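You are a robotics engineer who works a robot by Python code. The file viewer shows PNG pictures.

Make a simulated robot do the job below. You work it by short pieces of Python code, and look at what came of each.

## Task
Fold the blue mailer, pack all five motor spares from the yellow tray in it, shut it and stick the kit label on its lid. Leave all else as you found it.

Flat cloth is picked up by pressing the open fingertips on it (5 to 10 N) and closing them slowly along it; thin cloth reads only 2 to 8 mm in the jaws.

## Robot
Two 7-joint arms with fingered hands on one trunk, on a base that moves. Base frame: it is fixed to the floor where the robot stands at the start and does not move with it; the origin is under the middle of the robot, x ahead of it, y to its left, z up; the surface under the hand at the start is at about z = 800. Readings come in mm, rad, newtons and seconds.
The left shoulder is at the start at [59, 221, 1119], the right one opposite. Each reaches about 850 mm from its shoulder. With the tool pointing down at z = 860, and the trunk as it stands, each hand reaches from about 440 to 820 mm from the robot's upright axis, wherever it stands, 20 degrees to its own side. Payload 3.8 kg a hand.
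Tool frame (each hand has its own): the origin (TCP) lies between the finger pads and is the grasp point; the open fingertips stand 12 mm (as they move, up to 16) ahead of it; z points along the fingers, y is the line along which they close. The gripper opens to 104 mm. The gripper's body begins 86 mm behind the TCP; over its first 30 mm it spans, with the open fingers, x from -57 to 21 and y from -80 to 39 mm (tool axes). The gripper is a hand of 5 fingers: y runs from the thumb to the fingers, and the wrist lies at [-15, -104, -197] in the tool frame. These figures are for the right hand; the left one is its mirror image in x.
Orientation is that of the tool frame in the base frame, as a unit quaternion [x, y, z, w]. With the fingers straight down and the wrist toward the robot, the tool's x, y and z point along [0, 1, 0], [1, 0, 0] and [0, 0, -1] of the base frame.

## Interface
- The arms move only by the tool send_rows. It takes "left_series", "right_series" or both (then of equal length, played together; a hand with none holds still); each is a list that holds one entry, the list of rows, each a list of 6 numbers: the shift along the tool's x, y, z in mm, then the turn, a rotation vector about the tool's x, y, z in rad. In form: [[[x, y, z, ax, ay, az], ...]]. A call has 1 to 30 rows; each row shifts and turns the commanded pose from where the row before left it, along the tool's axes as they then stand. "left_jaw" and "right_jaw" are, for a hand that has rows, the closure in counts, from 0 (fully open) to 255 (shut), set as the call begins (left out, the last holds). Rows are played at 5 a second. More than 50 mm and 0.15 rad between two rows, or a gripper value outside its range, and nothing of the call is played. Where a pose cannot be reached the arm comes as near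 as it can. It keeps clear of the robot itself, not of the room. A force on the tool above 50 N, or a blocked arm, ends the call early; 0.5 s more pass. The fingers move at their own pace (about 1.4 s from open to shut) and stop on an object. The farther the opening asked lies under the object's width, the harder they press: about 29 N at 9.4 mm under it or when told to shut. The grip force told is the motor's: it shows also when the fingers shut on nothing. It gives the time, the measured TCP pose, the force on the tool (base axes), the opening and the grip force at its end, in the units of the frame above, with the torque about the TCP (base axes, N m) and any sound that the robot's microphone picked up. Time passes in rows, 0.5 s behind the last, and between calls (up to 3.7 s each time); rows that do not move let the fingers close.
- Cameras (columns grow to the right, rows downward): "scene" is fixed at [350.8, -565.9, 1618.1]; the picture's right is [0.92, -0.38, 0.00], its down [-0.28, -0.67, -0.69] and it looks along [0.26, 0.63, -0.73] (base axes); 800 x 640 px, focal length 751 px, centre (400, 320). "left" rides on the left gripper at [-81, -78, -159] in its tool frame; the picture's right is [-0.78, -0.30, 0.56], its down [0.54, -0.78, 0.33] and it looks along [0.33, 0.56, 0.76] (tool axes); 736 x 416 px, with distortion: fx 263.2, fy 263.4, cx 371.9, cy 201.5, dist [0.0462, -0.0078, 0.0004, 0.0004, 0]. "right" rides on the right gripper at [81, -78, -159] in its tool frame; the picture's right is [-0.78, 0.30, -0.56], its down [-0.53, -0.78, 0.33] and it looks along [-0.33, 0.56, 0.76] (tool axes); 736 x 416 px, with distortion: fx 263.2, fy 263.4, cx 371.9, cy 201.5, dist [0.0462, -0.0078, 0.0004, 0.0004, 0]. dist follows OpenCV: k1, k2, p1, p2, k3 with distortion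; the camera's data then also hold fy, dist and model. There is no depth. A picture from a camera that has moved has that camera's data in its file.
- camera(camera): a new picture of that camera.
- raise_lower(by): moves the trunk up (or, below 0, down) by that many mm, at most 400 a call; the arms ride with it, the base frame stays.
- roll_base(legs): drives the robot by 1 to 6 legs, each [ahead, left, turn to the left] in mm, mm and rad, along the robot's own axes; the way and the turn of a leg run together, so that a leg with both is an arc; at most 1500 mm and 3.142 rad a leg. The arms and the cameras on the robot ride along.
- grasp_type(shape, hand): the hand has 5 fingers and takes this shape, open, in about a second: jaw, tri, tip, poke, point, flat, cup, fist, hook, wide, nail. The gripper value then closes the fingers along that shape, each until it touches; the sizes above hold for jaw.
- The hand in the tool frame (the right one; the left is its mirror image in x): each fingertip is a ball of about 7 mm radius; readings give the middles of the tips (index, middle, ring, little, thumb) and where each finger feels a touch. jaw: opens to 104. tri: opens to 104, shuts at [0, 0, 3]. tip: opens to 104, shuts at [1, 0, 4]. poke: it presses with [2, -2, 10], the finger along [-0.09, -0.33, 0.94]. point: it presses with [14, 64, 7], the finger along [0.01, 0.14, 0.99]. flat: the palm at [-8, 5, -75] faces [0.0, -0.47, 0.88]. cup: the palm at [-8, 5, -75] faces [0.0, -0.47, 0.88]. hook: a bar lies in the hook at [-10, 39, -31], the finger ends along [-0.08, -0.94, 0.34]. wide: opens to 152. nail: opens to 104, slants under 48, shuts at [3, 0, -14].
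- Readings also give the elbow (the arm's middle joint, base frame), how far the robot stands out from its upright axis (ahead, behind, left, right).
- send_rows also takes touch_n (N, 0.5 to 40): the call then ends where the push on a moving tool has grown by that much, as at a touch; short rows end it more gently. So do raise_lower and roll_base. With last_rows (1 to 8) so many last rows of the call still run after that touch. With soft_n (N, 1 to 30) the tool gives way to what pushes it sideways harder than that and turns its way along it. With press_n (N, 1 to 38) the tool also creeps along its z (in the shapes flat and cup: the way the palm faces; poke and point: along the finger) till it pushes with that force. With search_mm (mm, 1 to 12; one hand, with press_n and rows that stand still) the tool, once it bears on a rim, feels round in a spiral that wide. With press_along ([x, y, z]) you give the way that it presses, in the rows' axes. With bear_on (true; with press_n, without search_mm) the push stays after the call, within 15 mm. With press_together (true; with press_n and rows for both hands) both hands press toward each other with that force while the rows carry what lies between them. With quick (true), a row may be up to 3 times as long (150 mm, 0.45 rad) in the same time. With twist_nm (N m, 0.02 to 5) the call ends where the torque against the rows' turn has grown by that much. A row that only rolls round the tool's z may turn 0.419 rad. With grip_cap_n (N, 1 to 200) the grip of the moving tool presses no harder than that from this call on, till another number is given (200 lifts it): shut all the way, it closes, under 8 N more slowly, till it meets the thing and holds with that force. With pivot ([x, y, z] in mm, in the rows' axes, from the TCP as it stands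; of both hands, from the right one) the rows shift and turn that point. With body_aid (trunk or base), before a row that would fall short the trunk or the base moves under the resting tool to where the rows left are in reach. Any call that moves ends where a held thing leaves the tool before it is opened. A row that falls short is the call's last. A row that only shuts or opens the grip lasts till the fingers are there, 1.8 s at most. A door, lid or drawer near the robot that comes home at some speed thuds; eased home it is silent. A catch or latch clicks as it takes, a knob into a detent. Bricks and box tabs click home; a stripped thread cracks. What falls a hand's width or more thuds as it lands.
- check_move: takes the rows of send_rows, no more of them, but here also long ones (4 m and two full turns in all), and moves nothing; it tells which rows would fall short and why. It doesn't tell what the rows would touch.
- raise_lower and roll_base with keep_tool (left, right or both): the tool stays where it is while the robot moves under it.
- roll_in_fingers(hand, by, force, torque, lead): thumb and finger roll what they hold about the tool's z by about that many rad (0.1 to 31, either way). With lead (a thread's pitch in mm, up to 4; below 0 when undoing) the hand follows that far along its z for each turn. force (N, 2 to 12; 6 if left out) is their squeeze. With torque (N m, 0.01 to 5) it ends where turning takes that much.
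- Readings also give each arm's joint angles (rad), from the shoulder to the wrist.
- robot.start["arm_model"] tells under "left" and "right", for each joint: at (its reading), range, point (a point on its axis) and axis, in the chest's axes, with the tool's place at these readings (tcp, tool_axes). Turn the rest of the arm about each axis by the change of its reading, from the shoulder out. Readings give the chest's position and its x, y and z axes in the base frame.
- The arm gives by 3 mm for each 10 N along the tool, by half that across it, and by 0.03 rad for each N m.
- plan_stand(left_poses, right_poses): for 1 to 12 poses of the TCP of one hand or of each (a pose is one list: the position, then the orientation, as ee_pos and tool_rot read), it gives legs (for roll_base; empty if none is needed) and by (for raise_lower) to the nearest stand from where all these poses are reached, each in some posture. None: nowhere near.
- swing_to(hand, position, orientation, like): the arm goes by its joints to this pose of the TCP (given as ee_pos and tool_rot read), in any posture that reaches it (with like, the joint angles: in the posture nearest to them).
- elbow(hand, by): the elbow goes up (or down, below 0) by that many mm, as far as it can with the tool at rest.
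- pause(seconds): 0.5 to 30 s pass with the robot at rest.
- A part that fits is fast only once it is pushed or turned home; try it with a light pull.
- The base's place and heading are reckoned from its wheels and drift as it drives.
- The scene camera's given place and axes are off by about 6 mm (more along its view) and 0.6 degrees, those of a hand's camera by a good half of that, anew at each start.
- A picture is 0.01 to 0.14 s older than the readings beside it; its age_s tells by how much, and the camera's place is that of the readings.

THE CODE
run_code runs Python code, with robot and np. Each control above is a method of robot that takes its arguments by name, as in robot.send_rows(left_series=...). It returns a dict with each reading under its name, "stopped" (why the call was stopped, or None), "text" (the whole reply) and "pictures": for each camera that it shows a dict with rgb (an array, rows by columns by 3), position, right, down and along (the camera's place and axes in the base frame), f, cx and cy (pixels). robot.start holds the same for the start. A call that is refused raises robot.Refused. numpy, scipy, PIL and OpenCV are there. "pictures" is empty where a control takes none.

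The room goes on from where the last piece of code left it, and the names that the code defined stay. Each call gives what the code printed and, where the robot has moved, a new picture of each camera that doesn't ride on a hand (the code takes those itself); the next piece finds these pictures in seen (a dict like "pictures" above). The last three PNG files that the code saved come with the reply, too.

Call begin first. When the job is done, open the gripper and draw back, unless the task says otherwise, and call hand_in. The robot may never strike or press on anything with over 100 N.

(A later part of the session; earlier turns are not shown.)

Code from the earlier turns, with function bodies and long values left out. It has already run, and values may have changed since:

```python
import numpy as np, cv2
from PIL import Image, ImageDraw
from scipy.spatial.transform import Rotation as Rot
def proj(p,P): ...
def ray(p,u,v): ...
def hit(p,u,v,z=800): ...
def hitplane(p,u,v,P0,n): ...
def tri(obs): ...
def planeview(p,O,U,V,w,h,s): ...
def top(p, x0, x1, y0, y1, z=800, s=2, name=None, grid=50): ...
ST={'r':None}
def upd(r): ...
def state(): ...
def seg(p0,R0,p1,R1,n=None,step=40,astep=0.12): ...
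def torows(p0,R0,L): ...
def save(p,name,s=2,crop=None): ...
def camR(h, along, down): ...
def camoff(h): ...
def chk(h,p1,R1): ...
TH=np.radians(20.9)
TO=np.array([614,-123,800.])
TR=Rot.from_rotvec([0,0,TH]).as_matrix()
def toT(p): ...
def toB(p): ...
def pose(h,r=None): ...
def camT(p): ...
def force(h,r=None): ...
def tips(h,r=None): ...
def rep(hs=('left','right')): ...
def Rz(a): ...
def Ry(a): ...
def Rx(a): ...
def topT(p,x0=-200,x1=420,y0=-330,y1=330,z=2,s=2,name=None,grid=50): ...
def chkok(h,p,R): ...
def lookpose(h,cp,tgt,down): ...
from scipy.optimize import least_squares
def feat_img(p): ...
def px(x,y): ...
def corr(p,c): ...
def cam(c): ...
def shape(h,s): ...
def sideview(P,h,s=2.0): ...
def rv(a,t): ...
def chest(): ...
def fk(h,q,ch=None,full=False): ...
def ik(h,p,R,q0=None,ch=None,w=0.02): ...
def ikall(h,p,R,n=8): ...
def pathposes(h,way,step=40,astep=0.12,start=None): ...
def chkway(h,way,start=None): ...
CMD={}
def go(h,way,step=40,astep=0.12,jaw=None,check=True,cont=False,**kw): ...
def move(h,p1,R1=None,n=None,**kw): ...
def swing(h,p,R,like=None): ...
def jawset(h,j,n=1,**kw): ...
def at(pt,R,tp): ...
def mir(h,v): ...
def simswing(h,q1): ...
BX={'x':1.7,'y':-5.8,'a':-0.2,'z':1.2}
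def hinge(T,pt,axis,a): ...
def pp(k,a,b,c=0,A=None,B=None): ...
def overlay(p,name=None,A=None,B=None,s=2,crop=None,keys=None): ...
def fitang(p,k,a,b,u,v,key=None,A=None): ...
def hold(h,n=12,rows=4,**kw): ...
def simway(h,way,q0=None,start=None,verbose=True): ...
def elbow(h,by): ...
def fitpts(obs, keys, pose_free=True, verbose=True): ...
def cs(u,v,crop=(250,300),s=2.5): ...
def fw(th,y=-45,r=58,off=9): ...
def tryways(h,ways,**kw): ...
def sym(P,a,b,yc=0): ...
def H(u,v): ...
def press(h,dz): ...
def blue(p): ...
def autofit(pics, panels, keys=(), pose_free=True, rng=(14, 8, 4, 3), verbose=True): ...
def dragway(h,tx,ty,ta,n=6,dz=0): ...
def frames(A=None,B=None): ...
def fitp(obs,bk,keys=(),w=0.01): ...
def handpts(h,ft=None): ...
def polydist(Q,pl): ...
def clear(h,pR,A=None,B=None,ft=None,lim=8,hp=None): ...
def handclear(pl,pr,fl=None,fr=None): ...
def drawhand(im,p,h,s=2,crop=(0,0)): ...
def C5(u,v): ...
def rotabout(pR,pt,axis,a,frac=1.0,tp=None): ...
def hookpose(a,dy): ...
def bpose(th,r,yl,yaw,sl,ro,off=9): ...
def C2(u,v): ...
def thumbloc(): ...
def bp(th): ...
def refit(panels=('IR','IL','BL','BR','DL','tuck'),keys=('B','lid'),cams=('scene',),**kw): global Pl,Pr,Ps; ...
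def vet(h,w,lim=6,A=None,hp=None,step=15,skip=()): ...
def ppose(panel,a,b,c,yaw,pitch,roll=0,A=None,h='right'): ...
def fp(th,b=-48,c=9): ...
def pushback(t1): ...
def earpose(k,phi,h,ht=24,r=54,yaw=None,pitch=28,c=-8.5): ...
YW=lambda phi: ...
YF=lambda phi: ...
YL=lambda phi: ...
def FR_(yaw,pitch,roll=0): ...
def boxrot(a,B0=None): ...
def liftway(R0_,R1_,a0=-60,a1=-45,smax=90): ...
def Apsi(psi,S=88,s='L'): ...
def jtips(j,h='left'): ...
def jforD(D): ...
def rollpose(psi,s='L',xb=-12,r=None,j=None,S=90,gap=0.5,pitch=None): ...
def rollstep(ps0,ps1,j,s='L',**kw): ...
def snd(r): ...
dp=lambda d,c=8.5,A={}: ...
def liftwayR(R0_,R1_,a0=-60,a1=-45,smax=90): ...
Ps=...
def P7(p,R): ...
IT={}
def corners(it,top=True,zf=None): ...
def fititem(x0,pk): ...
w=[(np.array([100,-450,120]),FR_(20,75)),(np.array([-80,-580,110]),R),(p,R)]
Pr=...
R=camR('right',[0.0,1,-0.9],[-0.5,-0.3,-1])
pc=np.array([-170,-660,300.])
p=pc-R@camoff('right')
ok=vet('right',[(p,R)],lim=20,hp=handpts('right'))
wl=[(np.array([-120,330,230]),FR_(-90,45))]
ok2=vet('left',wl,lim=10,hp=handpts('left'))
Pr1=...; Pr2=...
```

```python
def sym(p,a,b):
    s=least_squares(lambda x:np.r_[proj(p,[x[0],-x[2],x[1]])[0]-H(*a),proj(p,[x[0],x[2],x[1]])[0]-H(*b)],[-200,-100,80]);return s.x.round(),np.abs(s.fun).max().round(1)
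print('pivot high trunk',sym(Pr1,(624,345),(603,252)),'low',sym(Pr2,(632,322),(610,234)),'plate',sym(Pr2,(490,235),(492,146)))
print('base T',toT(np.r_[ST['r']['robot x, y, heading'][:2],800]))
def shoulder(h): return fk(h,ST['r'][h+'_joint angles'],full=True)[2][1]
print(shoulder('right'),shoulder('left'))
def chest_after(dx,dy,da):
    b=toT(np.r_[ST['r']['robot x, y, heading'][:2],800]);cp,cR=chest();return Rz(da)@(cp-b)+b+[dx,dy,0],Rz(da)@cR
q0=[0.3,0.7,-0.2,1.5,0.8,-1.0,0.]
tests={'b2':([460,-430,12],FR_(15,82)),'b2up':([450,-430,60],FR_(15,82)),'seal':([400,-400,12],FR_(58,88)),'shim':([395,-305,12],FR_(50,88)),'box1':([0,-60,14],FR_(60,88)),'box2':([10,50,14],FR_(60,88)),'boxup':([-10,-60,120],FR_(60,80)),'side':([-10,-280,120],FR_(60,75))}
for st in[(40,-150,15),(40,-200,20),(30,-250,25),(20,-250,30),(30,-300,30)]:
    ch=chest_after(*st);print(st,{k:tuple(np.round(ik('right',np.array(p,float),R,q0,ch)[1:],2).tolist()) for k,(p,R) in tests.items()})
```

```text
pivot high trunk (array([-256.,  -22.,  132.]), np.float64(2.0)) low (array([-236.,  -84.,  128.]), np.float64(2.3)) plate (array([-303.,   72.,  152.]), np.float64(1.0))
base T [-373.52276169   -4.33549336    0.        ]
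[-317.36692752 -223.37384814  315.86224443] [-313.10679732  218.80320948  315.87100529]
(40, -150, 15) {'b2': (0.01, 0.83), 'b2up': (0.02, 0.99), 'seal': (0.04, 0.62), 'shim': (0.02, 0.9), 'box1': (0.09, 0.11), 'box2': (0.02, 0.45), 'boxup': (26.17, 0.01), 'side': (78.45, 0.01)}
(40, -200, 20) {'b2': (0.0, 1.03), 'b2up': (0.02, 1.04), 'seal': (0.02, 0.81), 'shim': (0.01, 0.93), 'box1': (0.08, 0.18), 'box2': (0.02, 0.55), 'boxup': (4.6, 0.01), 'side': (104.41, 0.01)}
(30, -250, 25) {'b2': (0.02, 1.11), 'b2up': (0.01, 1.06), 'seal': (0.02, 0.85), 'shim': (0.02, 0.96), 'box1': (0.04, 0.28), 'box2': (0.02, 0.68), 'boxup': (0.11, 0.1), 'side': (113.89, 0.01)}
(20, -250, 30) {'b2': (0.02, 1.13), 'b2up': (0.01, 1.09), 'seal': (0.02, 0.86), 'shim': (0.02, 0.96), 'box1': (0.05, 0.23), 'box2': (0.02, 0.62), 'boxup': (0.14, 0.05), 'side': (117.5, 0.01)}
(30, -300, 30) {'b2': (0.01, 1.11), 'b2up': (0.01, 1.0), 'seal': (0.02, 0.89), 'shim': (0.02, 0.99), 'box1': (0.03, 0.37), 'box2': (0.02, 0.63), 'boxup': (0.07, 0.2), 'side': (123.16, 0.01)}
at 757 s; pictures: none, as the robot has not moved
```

```python
tests={'b2':([460,-430,12],FR_(15,80)),'seal':([400,-400,12],FR_(58,85)),'seal2':([400,-400,12],FR_(-32,88)),'box1':([0,-55,14],FR_(85,88)),'box2':([0,50,14],FR_(85,88)),'boxup':([-5,-60,108],FR_(85,85)),'boxup2':([-5,-150,108],FR_(90,85)),'side':([0,-260,108],FR_(90,85)),'mid':([150,-300,70],FR_(60,85))}
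for st in[(20,-150,10),(30,-150,10),(30,-200,10),(30,-150,15),(40,-200,5),(55,-200,0)]:
    ch=chest_after(*st);print(st,{k:tuple(np.round(ik('right',np.array(p,float),R,q0,ch)[1:],2).tolist()) for k,(p,R) in tests.items()})
```

```text
(20, -150, 10) {'b2': (0.12, 0.43), 'seal': (14.19, 0.17), 'seal2': (0.02, 0.72), 'box1': (0.03, 0.35), 'box2': (0.01, 0.63), 'boxup': (0.06, 0.24), 'boxup2': (0.11, 0.13), 'side': (0.12, 0.1), 'mid': (0.02, 0.45)}
(30, -150, 10) {'b2': (0.03, 0.6), 'seal': (5.2, 0.18), 'seal2': (0.03, 0.68), 'box1': (0.04, 0.32), 'box2': (0.01, 0.6), 'boxup': (0.07, 0.21), 'boxup2': (0.13, 0.09), 'side': (0.14, 0.06), 'mid': (0.04, 0.41)}
(30, -200, 10) {'b2': (0.02, 0.7), 'seal': (0.2, 0.41), 'seal2': (0.02, 0.65), 'box1': (0.02, 0.44), 'box2': (0.01, 0.58), 'boxup': (0.04, 0.33), 'boxup2': (0.1, 0.16), 'side': (0.14, 0.06), 'mid': (0.03, 0.4)}
(30, -150, 15) {'b2': (0.01, 0.78), 'seal': (0.09, 0.5), 'seal2': (0.04, 0.68), 'box1': (0.07, 0.25), 'box2': (0.01, 0.53), 'boxup': (0.12, 0.14), 'boxup2': (0.16, 0.02), 'side': (2.61, 0.01), 'mid': (0.04, 0.35)}
(40, -200, 5) {'b2': (0.03, 0.61), 'seal': (2.42, 0.21), 'seal2': (0.02, 0.67), 'box1': (0.01, 0.49), 'box2': (0.02, 0.48), 'boxup': (0.03, 0.37), 'boxup2': (0.07, 0.2), 'side': (0.13, 0.09), 'mid': (0.06, 0.43)}
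(55, -200, 0) {'b2': (0.04, 0.56), 'seal': (5.09, 0.19), 'seal2': (0.03, 0.71), 'box1': (0.01, 0.51), 'box2': (0.03, 0.38), 'boxup': (0.02, 0.4), 'boxup2': (0.06, 0.23), 'side': (0.11, 0.11), 'mid': (0.02, 0.45)}
at 757 s; pictures: none, as the robot has not moved
```

```python
SC={k:np.copy(Ps[k]) if isinstance(Ps[k],np.ndarray) else Ps[k] for k in Ps if k!='rgb'}
cam0=cam
def cam(c):
    p=cam0(c)
    if c=='scene': p={**SC,'rgb':p['rgb']}
    return p
def rereg(dx,dy,da,about):
    # things at true T position X appear (robot frame) at Rz(da)@(X-about)+about+d : move the T frame with them
    global TO,TR,TH
    about=np.r_[about[:2],0];o=Rz(da)@(-about)+about+[dx,dy,0]
    TO=TO+TR@o;TH=TH+np.radians(da);TR=Rot.from_rotvec([0,0,TH]).as_matrix();CMD.clear();print('TO',TO.round(1),'TH',np.degrees(TH).round(2))
Ps=cam('scene');autofit([Ps],['SL','SR','DL','DR','tuck','F'],['B','F'],rng=(6,4,3));BXs=dict(BX)
r=upd(robot.roll_base(legs=[[30,-200,0],[0,0,0.175]]));CMD.clear();print(r['stopped'],r['robot x, y, heading']);rep()
Pl=cam('left');Pr=cam('right');overlay(Pl,'l.png');overlay(Pr,'r.png')
```

```text
{'x': 3.5, 'y': -6.9, 'a': -5.0, 'z': 1.2, 'p': 0.0, 'r': 0.0} {'B': 86.1, 'F': 83.4} n [305] med 0.52
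None [360.5, -438.6, 0.538]
left p [-155.6  171.7  149.5] F [0.1 0.2 0.9] w 74.7 g 0.0 q [-0.2   0.6   0.85  1.94  2.37 -2.   -1.15] elb [-422.  196.   96.]
   tips [[-155.2, 137.0, 177.6], [-138.1, 139.2, 178.3], [-122.8, 145.9, 181.5], [-108.8, 156.2, 192.6], [-161.7, 202.0, 114.6]]
right p [ -68.3 -694.    66. ] F [-0.1  0.3 -0.4] w 0.0 g 28.8 q [ 0.18  1.7  -0.84  1.06  2.8  -1.94 -1.42] elb [-181. -694.  332.]
   tips [[-73.1, -690.5, 69.2], [-64.1, -692.0, 54.8], [-53.2, -696.4, 43.6], [-34.7, -704.5, 37.0], [-63.2, -688.9, 66.5]]
at 760 s; pictures: scene, l.png, r.png
```

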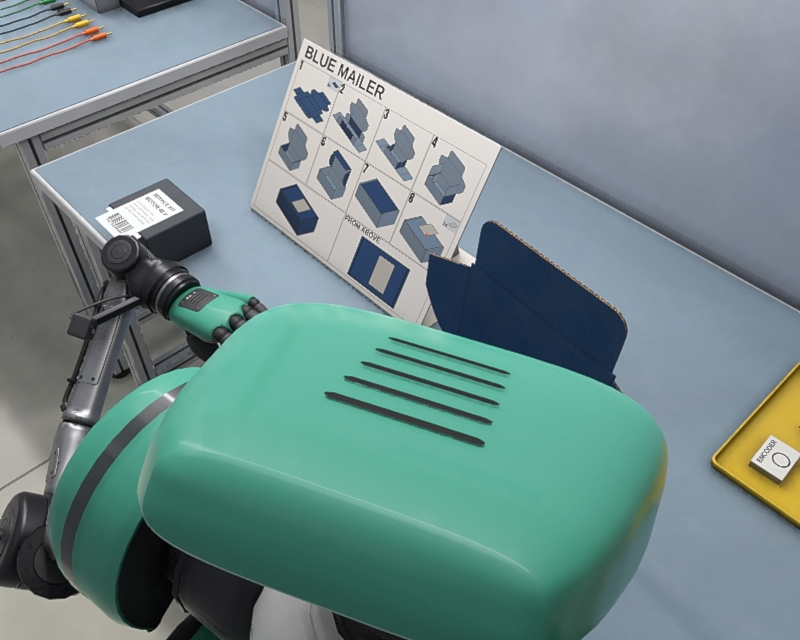

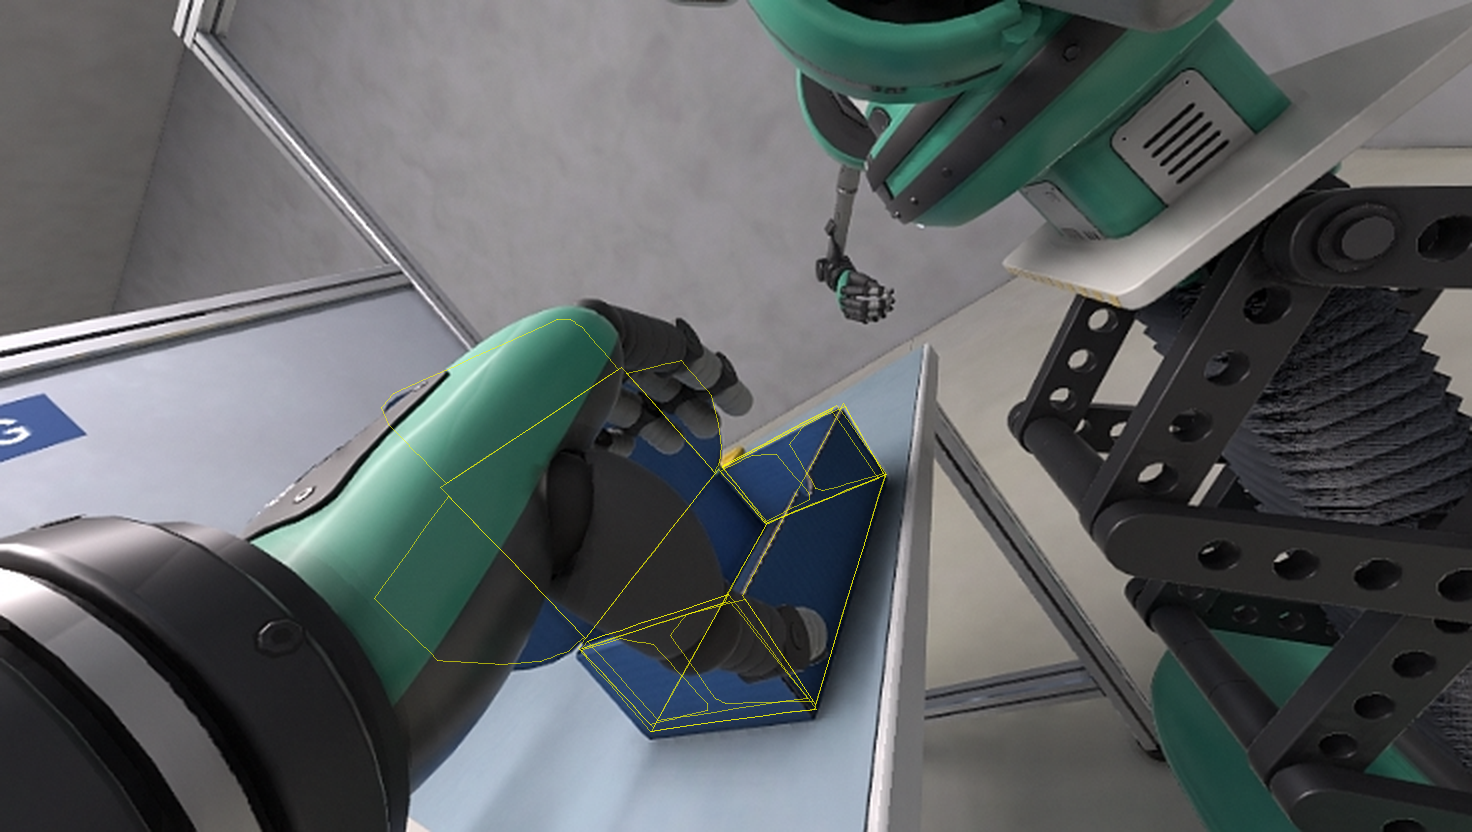

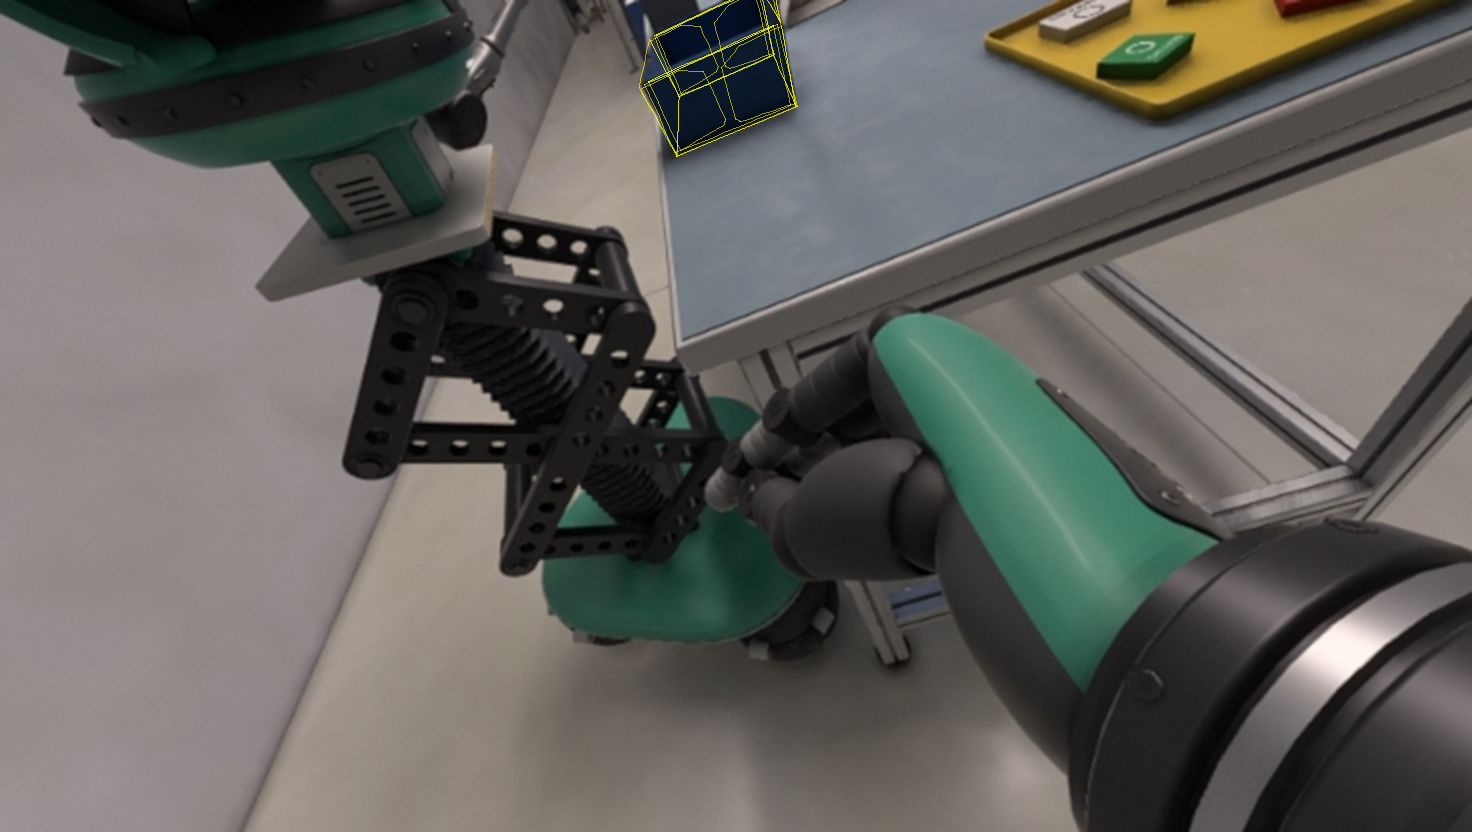

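```python
w=[(np.array([120,-600,140]),FR_(30,60)),(np.array([300,-480,110]),FR_(0,80)),(np.array([370,-470,60]),FR_(-10,85))]
ok=vet('right',w,lim=15,hp=handpts('right'));print(ok)
if ok:
    go('right',w[:2]);Pa=cam('right');go('right',w[2:]);rep('right');Pb=cam('right')
    def drawit(p,name,s=2,crop=None):
        im=save(p,name,s,crop);d=ImageDraw.Draw(im,'RGBA');o=np.array(crop[:2]) if crop else 0
        for k,it in IT.items():
            for t in(True,False):
                U=(proj(p,corners(it,t))-o+0.5)*s
                if np.isfinite(U).all(): d.line([tuple(u) for u in np.r_[U,U[:1]]],fill=(0,255,255,220) if t else (255,0,255,140))
        im.save(name)
    drawit(Pa,'a.png');drawit(Pb,'b.png')
```

```text
True
right p [ 370.5 -470.3   60.4] F [0.9 0.2 0.4] w 0.0 g 28.8 q [ 1.45  1.03 -1.35  1.43  0.86 -1.01  0.92] elb [ -42. -611.  269.]
   tips [[371.5, -464.2, 57.7], [372.3, -481.7, 56.8], [370.2, -497.4, 60.6], [367.6, -513.7, 73.9], [378.2, -472.6, 62.8]]
at 767 s; pictures: scene, a.png, b.png
```

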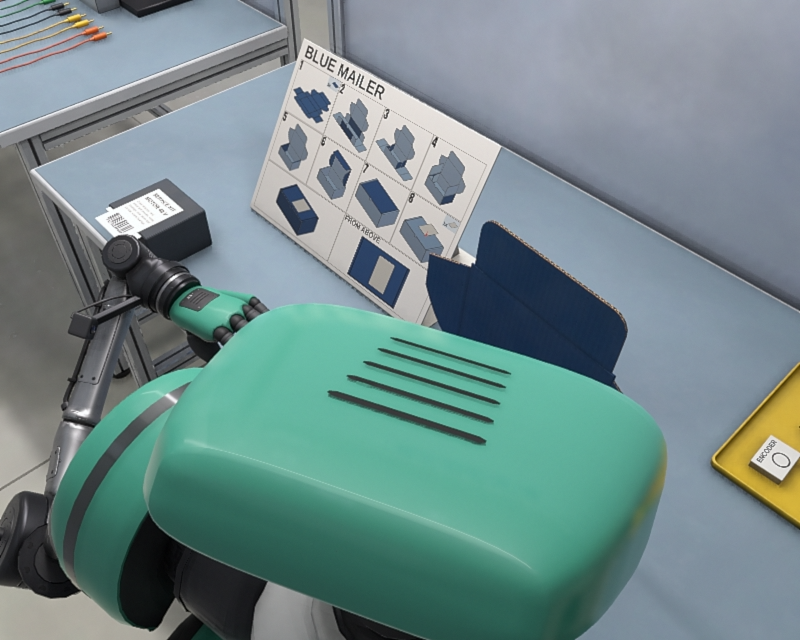

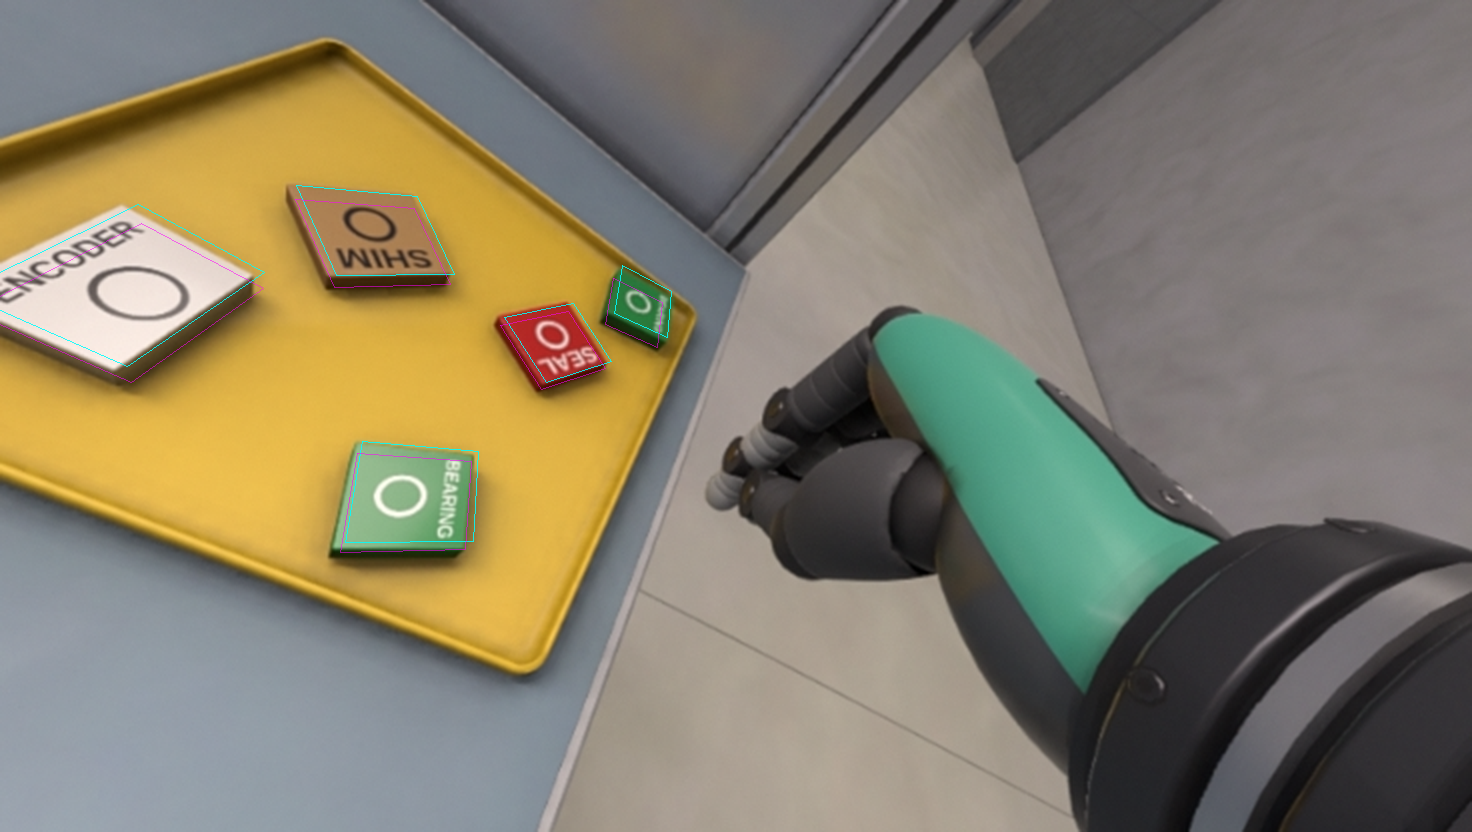

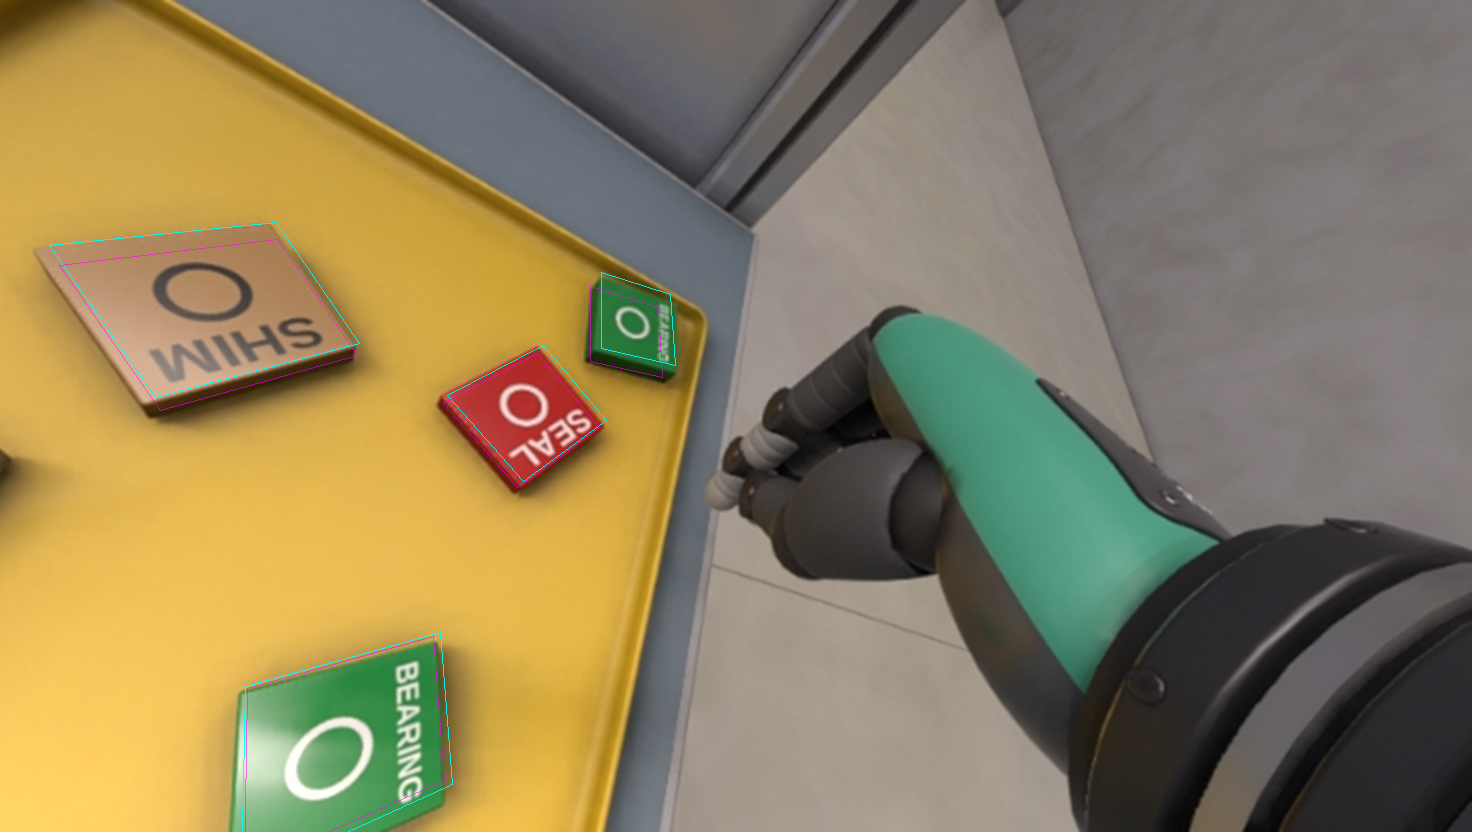

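```python
picks={'enc':[(Pa,1,[(122,205),(254,276),(116,369)]),(Pa,0,[(252,291),(125,386)])],
'shim':[(Pa,1,[(288,185),(414,196),(452,276),(326,276)]),(Pa,0,[(326,291),(447,288)]),(Pb,1,[(34,250),(272,224),(354,347),(143,404)]),(Pb,0,[(152,417),(352,361)])],
'seal':[(Pa,1,[(500,318),(572,303),(606,363),(540,383)]),(Pa,0,[(494,326),(538,391)]),(Pb,1,[(441,398),(540,348),(603,424),(518,486)]),(Pb,0,[(438,406),(516,493)])],
'b1':[(Pa,1,[(353,443),(473,452),(465,547),(332,549)]),(Pa,0,[(329,558),(457,557)]),(Pb,1,[(240,691),(436,640),(445,804)])],
'b2':[(Pa,1,[(619,268),(670,294),(666,341),(611,313)]),(Pa,0,[(600,323),(657,349)]),(Pb,1,[(596,276),(668,295),(674,372),(594,351)]),(Pb,0,[(585,362),(663,382)])]}
for ZF in(0,2,4,6):
    out={k:fititem(IT[k],picks[k]) for k in IT};print(ZF,{k:(v[0].round(1).tolist(),round(v[1],1)) for k,v in out.items()})
ZF=3
for k in IT: IT[k]=fititem(IT[k],picks[k])[0]
print('rim corner',tri([(Pa,*H(696,312)),(Pb,*H(706,318))]))
a=top(Pb,380,510,-490,-360,z=14,s=7,grid=10);d=ImageDraw.Draw(a)
a.save('t.png')
```

```text
0 {'enc': ([310.8, -270.2, 1.9, 56.5, 42.3, 11.7], np.float64(1.1)), 'shim': ([393.5, -303.4, 50.6, 50.2, 50.9, 10.8], np.float64(1.6)), 'seal': ([399.7, -399.6, 57.8, 43.1, 45.6, 8.3], np.float64(1.9)), 'b1': ([284.9, -388.1, 25.3, 42.1, 42.4, 14.5], np.float64(2.0)), 'b2': ([465.6, -429.6, 14.7, 44.4, 40.9, 12.0], np.float64(1.4))}
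2 {'enc': ([309.9, -271.2, 1.9, 56.0, 41.9, 13.6], np.float64(1.1)), 'shim': ([392.6, -304.0, 50.5, 50.0, 50.5, 12.3], np.float64(1.9)), 'seal': ([398.8, -399.4, 57.8, 42.8, 45.3, 9.8], np.float64(1.7)), 'b1': ([284.8, -388.1, 25.3, 42.3, 42.4, 14.7], np.float64(2.0)), 'b2': ([464.0, -429.2, 14.7, 44.1, 40.6, 13.6], np.float64(1.5))}
4 {'enc': ([308.9, -272.2, 1.9, 55.6, 41.6, 15.5], np.float64(1.1)), 'shim': ([391.6, -304.5, 50.5, 49.7, 50.1, 13.8], np.float64(2.2)), 'seal': ([397.8, -399.3, 57.8, 42.5, 45.1, 11.3], np.float64(1.6)), 'b1': ([284.7, -388.1, 25.3, 42.4, 42.4, 14.9], np.float64(2.0)), 'b2': ([462.4, -428.8, 14.6, 43.9, 40.2, 15.3], np.float64(1.6))}
6 {'enc': ([308.0, -273.2, 1.9, 55.1, 41.3, 17.4], np.float64(1.1)), 'shim': ([390.7, -305.1, 50.5, 49.5, 49.7, 15.3], np.float64(2.5)), 'seal': ([396.8, -399.2, 57.9, 42.2, 44.9, 12.8], np.float64(1.5)), 'b1': ([284.6, -388.1, 25.3, 42.6, 42.3, 15.1], np.float64(2.1)), 'b2': ([460.8, -428.4, 14.6, 43.6, 39.9, 17.0], np.float64(1.8))}
rim corner (array([ 486.7221322 , -464.58631132,   17.72644624]), [np.float64(0.2), np.float64(0.2)])
at 767 s; pictures: t.png
```

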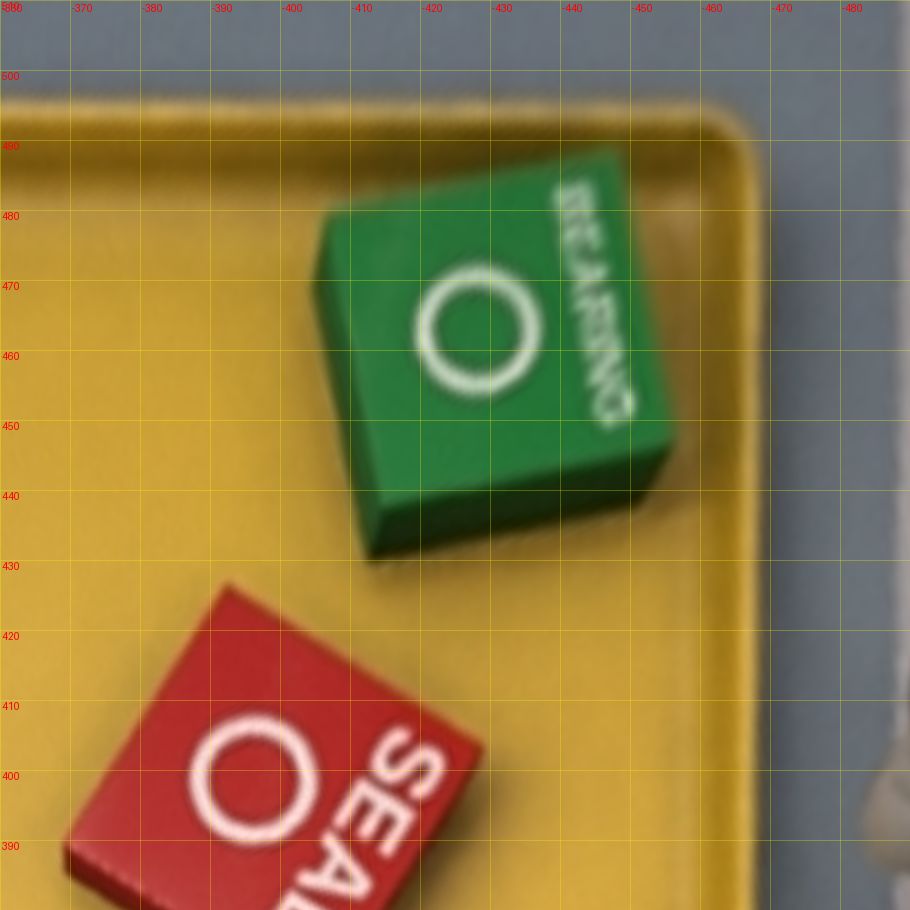

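```python
wl=[(np.array([-70,230,175]),FR_(-85,70))];print(vet('left',wl,lim=10,hp=handpts('left')));go('left',wl,jaw=255,grip_cap_n=10)
p,R=pose('right');go('right',[(p+[0,20,25],R)])
shape('right','tri');print(ST['r']['right_fingertips'])
def jw(w): return int(np.clip(255*(1-w/104),0,255))
jawset('right',jw(62),1,grip_cap_n=10);print(ST['r']['right_fingertips'],ST['r']['right_width'])
def gpose(k,yaw,z,pitch=90,xo=-2.5):
    R=FR_(yaw,pitch);return at([IT[k][0],IT[k][1],z],R,[xo,0,0])
g=gpose('shim',IT['shim'][2],45)
w=[(np.array([370,-380,75]),FR_(25,88)),g];print(chkway('right',w+[gpose('shim',IT['shim'][2],12)]))
go('right',w);rep('right')
Pr=cam('right');drawit(Pr,'r.png',4,(240,120,500,330));Pl=cam('left');overlay(Pl,'l.png')
```

```text
True
[[8.7, 51.0, 4.7], [-9.4, 52.2, 6.3], [-23.6, -7.9, -53.7], [-35.6, -9.0, -59.0], [0.0, -51.0, 4.4]]
[[9.3, 38.5, 3.9], [-8.7, 38.1, 4.2], [-23.7, -7.1, -54.7], [-36.3, -7.4, -62.5], [-0.4, -38.4, 3.0]] 62.8
(True, 'every row is in reach')
right p [ 389.3 -301.3   48.6] F [ 0.3 -0.8  0.1] w 62.3 g 0.1 q [ 1.47  0.56 -1.2   0.85  1.58 -1.01 -0.57] elb [  22. -500.  252.]
   tips [[406.7, -265.7, 44.7], [420.3, -277.5, 44.4], [404.4, -323.0, 103.1], [412.6, -331.3, 110.7], [364.3, -332.0, 45.3]]
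at 776 s; pictures: scene, r.png, l.png
```

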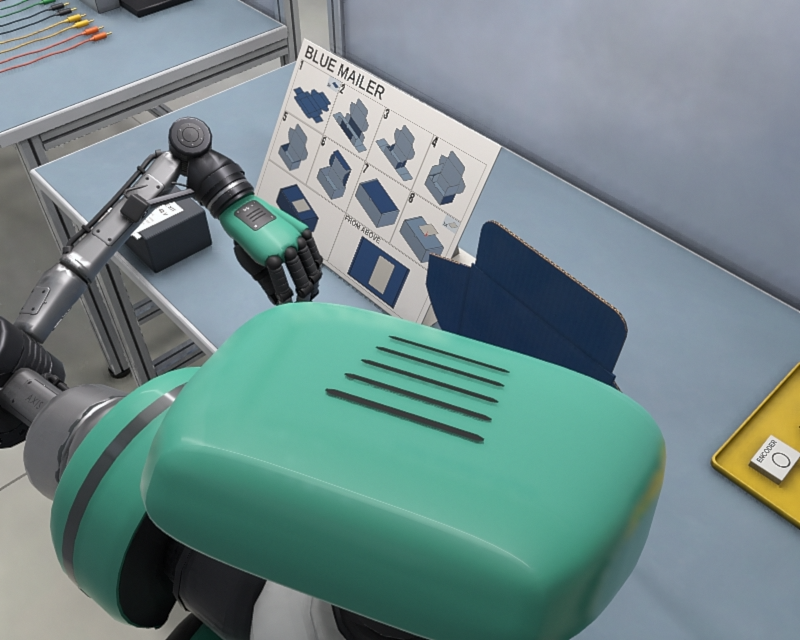

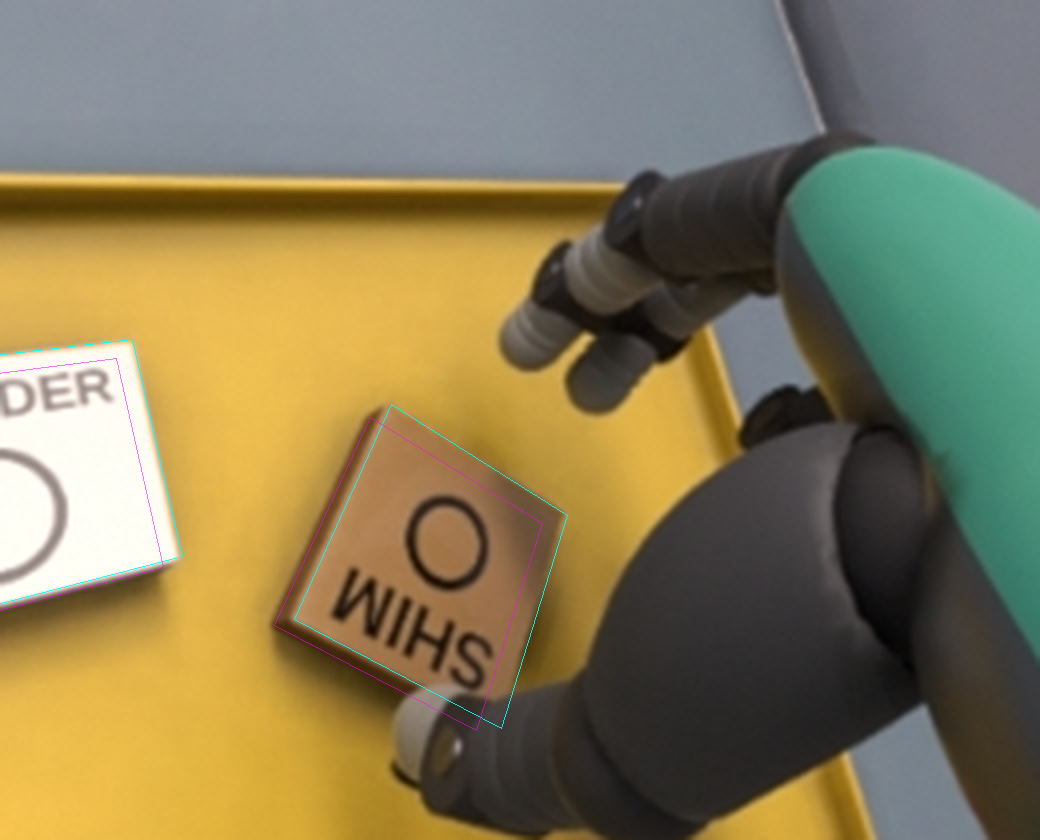

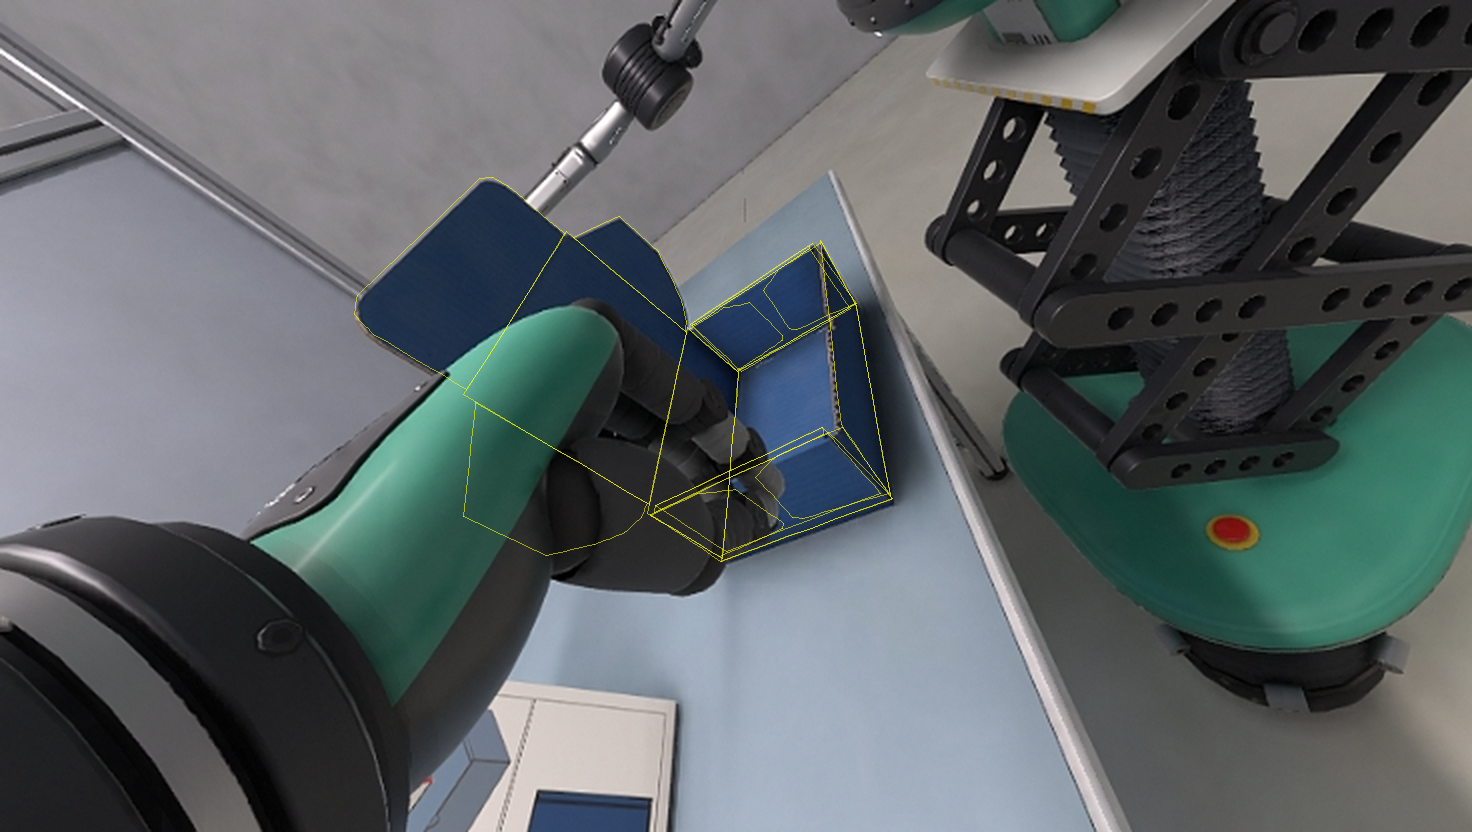

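```python
def grab(k,yaw,pitch=90,cap=10,dxy=(0,0)):
    g=gpose(k,yaw,24,pitch,0);g=(g[0]+[dxy[0],dxy[1],0],g[1])
    go('right',[g],step=12)
    r=go('right',[(g[0]-[0,0,17],g[1])],step=3,touch_n=2,cont=True,check=False);p,R=pose('right');print('touch',p.round(1),force('right'),tips('right')[[0,1,4]].round(1).tolist(),r.get('right_touch'))
    r=jawset('right',255,5,grip_cap_n=cap);print('grip',r['right_width'],r['right_grasp_force'],force('right'),r.get('right_touch'))
    p,R=pose('right');r=go('right',[(p+[0,0,16],R),(p+[0,0,40],R)],step=8,check=False);print('lift',r['right_width'],force('right'),r.get('right_touch'),snd(r)[1])
grab('shim',IT['shim'][2])
Pr=cam('right');drawit(Pr,'r.png',4,(240,120,500,330))
```

```text
STOP right stopped in row 5 (right hand): the force on the tool changed by as much as was asked; the commanded pose now lies on the row's line, as far along as the tool got
touch [ 394.3 -305.    15.8] [ 0.  -0.5 -0.1] [[411.7, -269.4, 12.0], [425.3, -281.2, 11.7], [368.9, -335.0, 13.6]] [None, [-13.1, 38.7, 11.9], None, None, None]
grip 44.3 9.3 [-0.2 -0.1  1.4] [[8.7, 23.7, 5.7], [-9.6, 24.0, 4.2], None, None, [-0.1, -27.3, 3.9]]
lift 43.8 [ 0.3 -0.2 -1. ] [[7.9, 22.9, 4.1], [-8.9, 23.4, 4.4], None, None, [-0.1, -26.6, 3.7]] []
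at 782 s; pictures: scene, r.png
```

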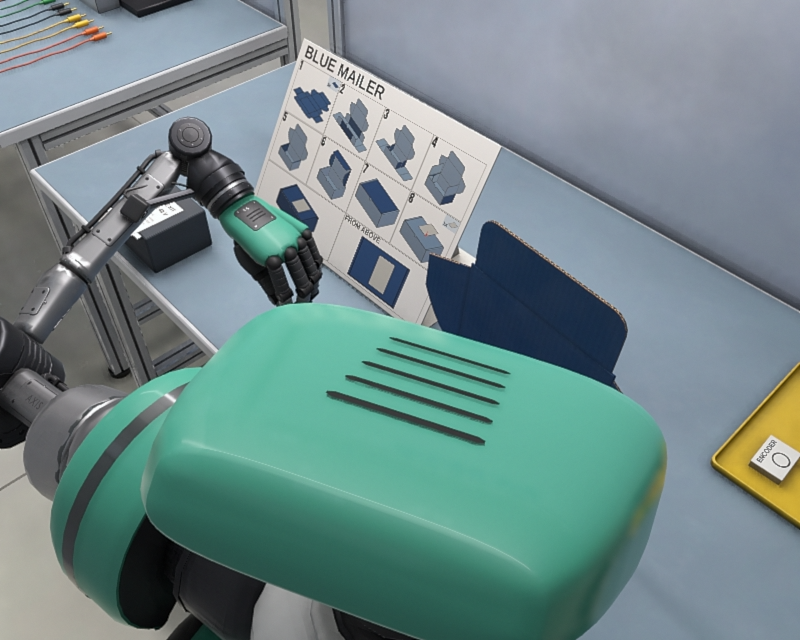

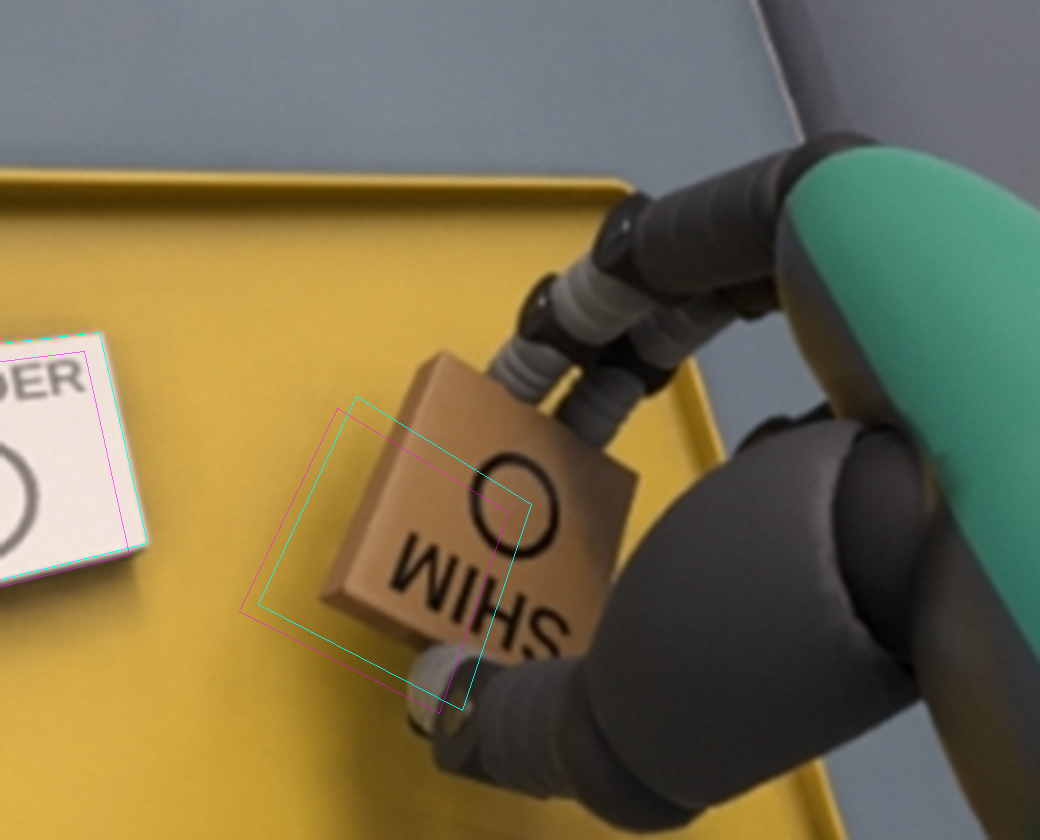

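```python
def carry(bx,by,zrel=0):
    ya=BX['a']+90;R=FR_(ya,90);t=pp('base',bx,by,0)
    p,R0_=pose('right')
    w=[(np.array([200,-330,85]),FR_(60,88)),(np.array([40,-290,112]),FR_(85,86)),(np.array([-8,-255,114]),FR_(88,85)),(np.array([-8,-130,114]),FR_(88,86)),(np.r_[t[:2],110]-[max(0,bx)*0.7,0,0],R),(np.r_[t[:2],60],R),(np.r_[t[:2],26+zrel],R)]
    hp_=handpts('right');ok=vet('right',w,lim=4,hp=hp_,skip=('tray',));print('path',ok,'hands',handclear(pose('left'),w[-3]))
    return w if ok else None
def place(w,wopen):
    r=go('right',w,step=30,astep=0.1);print('carried',r['right_width'],r.get('right_touch'))
    p,R=CMD['right'];r=go('right',[(p-[0,0,18],R)],step=3,touch_n=2,cont=True,check=False);print('down',pose('right')[0].round(1),force('right'))
    r=jawset('right',jw(wopen),4);print(r['right_width'],r.get('right_touch'),snd(r)[1])
    p,R=pose('right');go('right',[(p+[0,0,20],R),w[-2],w[-3]],step=20,check=False)
w=carry(12,35)
if w:
    place(w,60)
    Pr=cam('right');overlay(Pr,'r.png',keys=['base']);Pl=cam('left');save(Pl,'l.png',3,(240,60,560,300))
```

```text
path True hands 144
carried 42.3 [[9.2, 22.9, 4.3], [-8.3, 24.0, 4.5], None, None, [-0.6, -27.0, 3.0]]
STOP right stopped in row 6 (right hand): the force on the tool changed by as much as was asked; the commanded pose now lies on the row's line, as far along as the tool got
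down [19.3 27.6 15.6] [ 0.7 -0.3  1.4]
57.6 [None, [-13.2, 35.5, 11.9], None, None, None] []
at 794 s; pictures: scene, r.png, l.png
```

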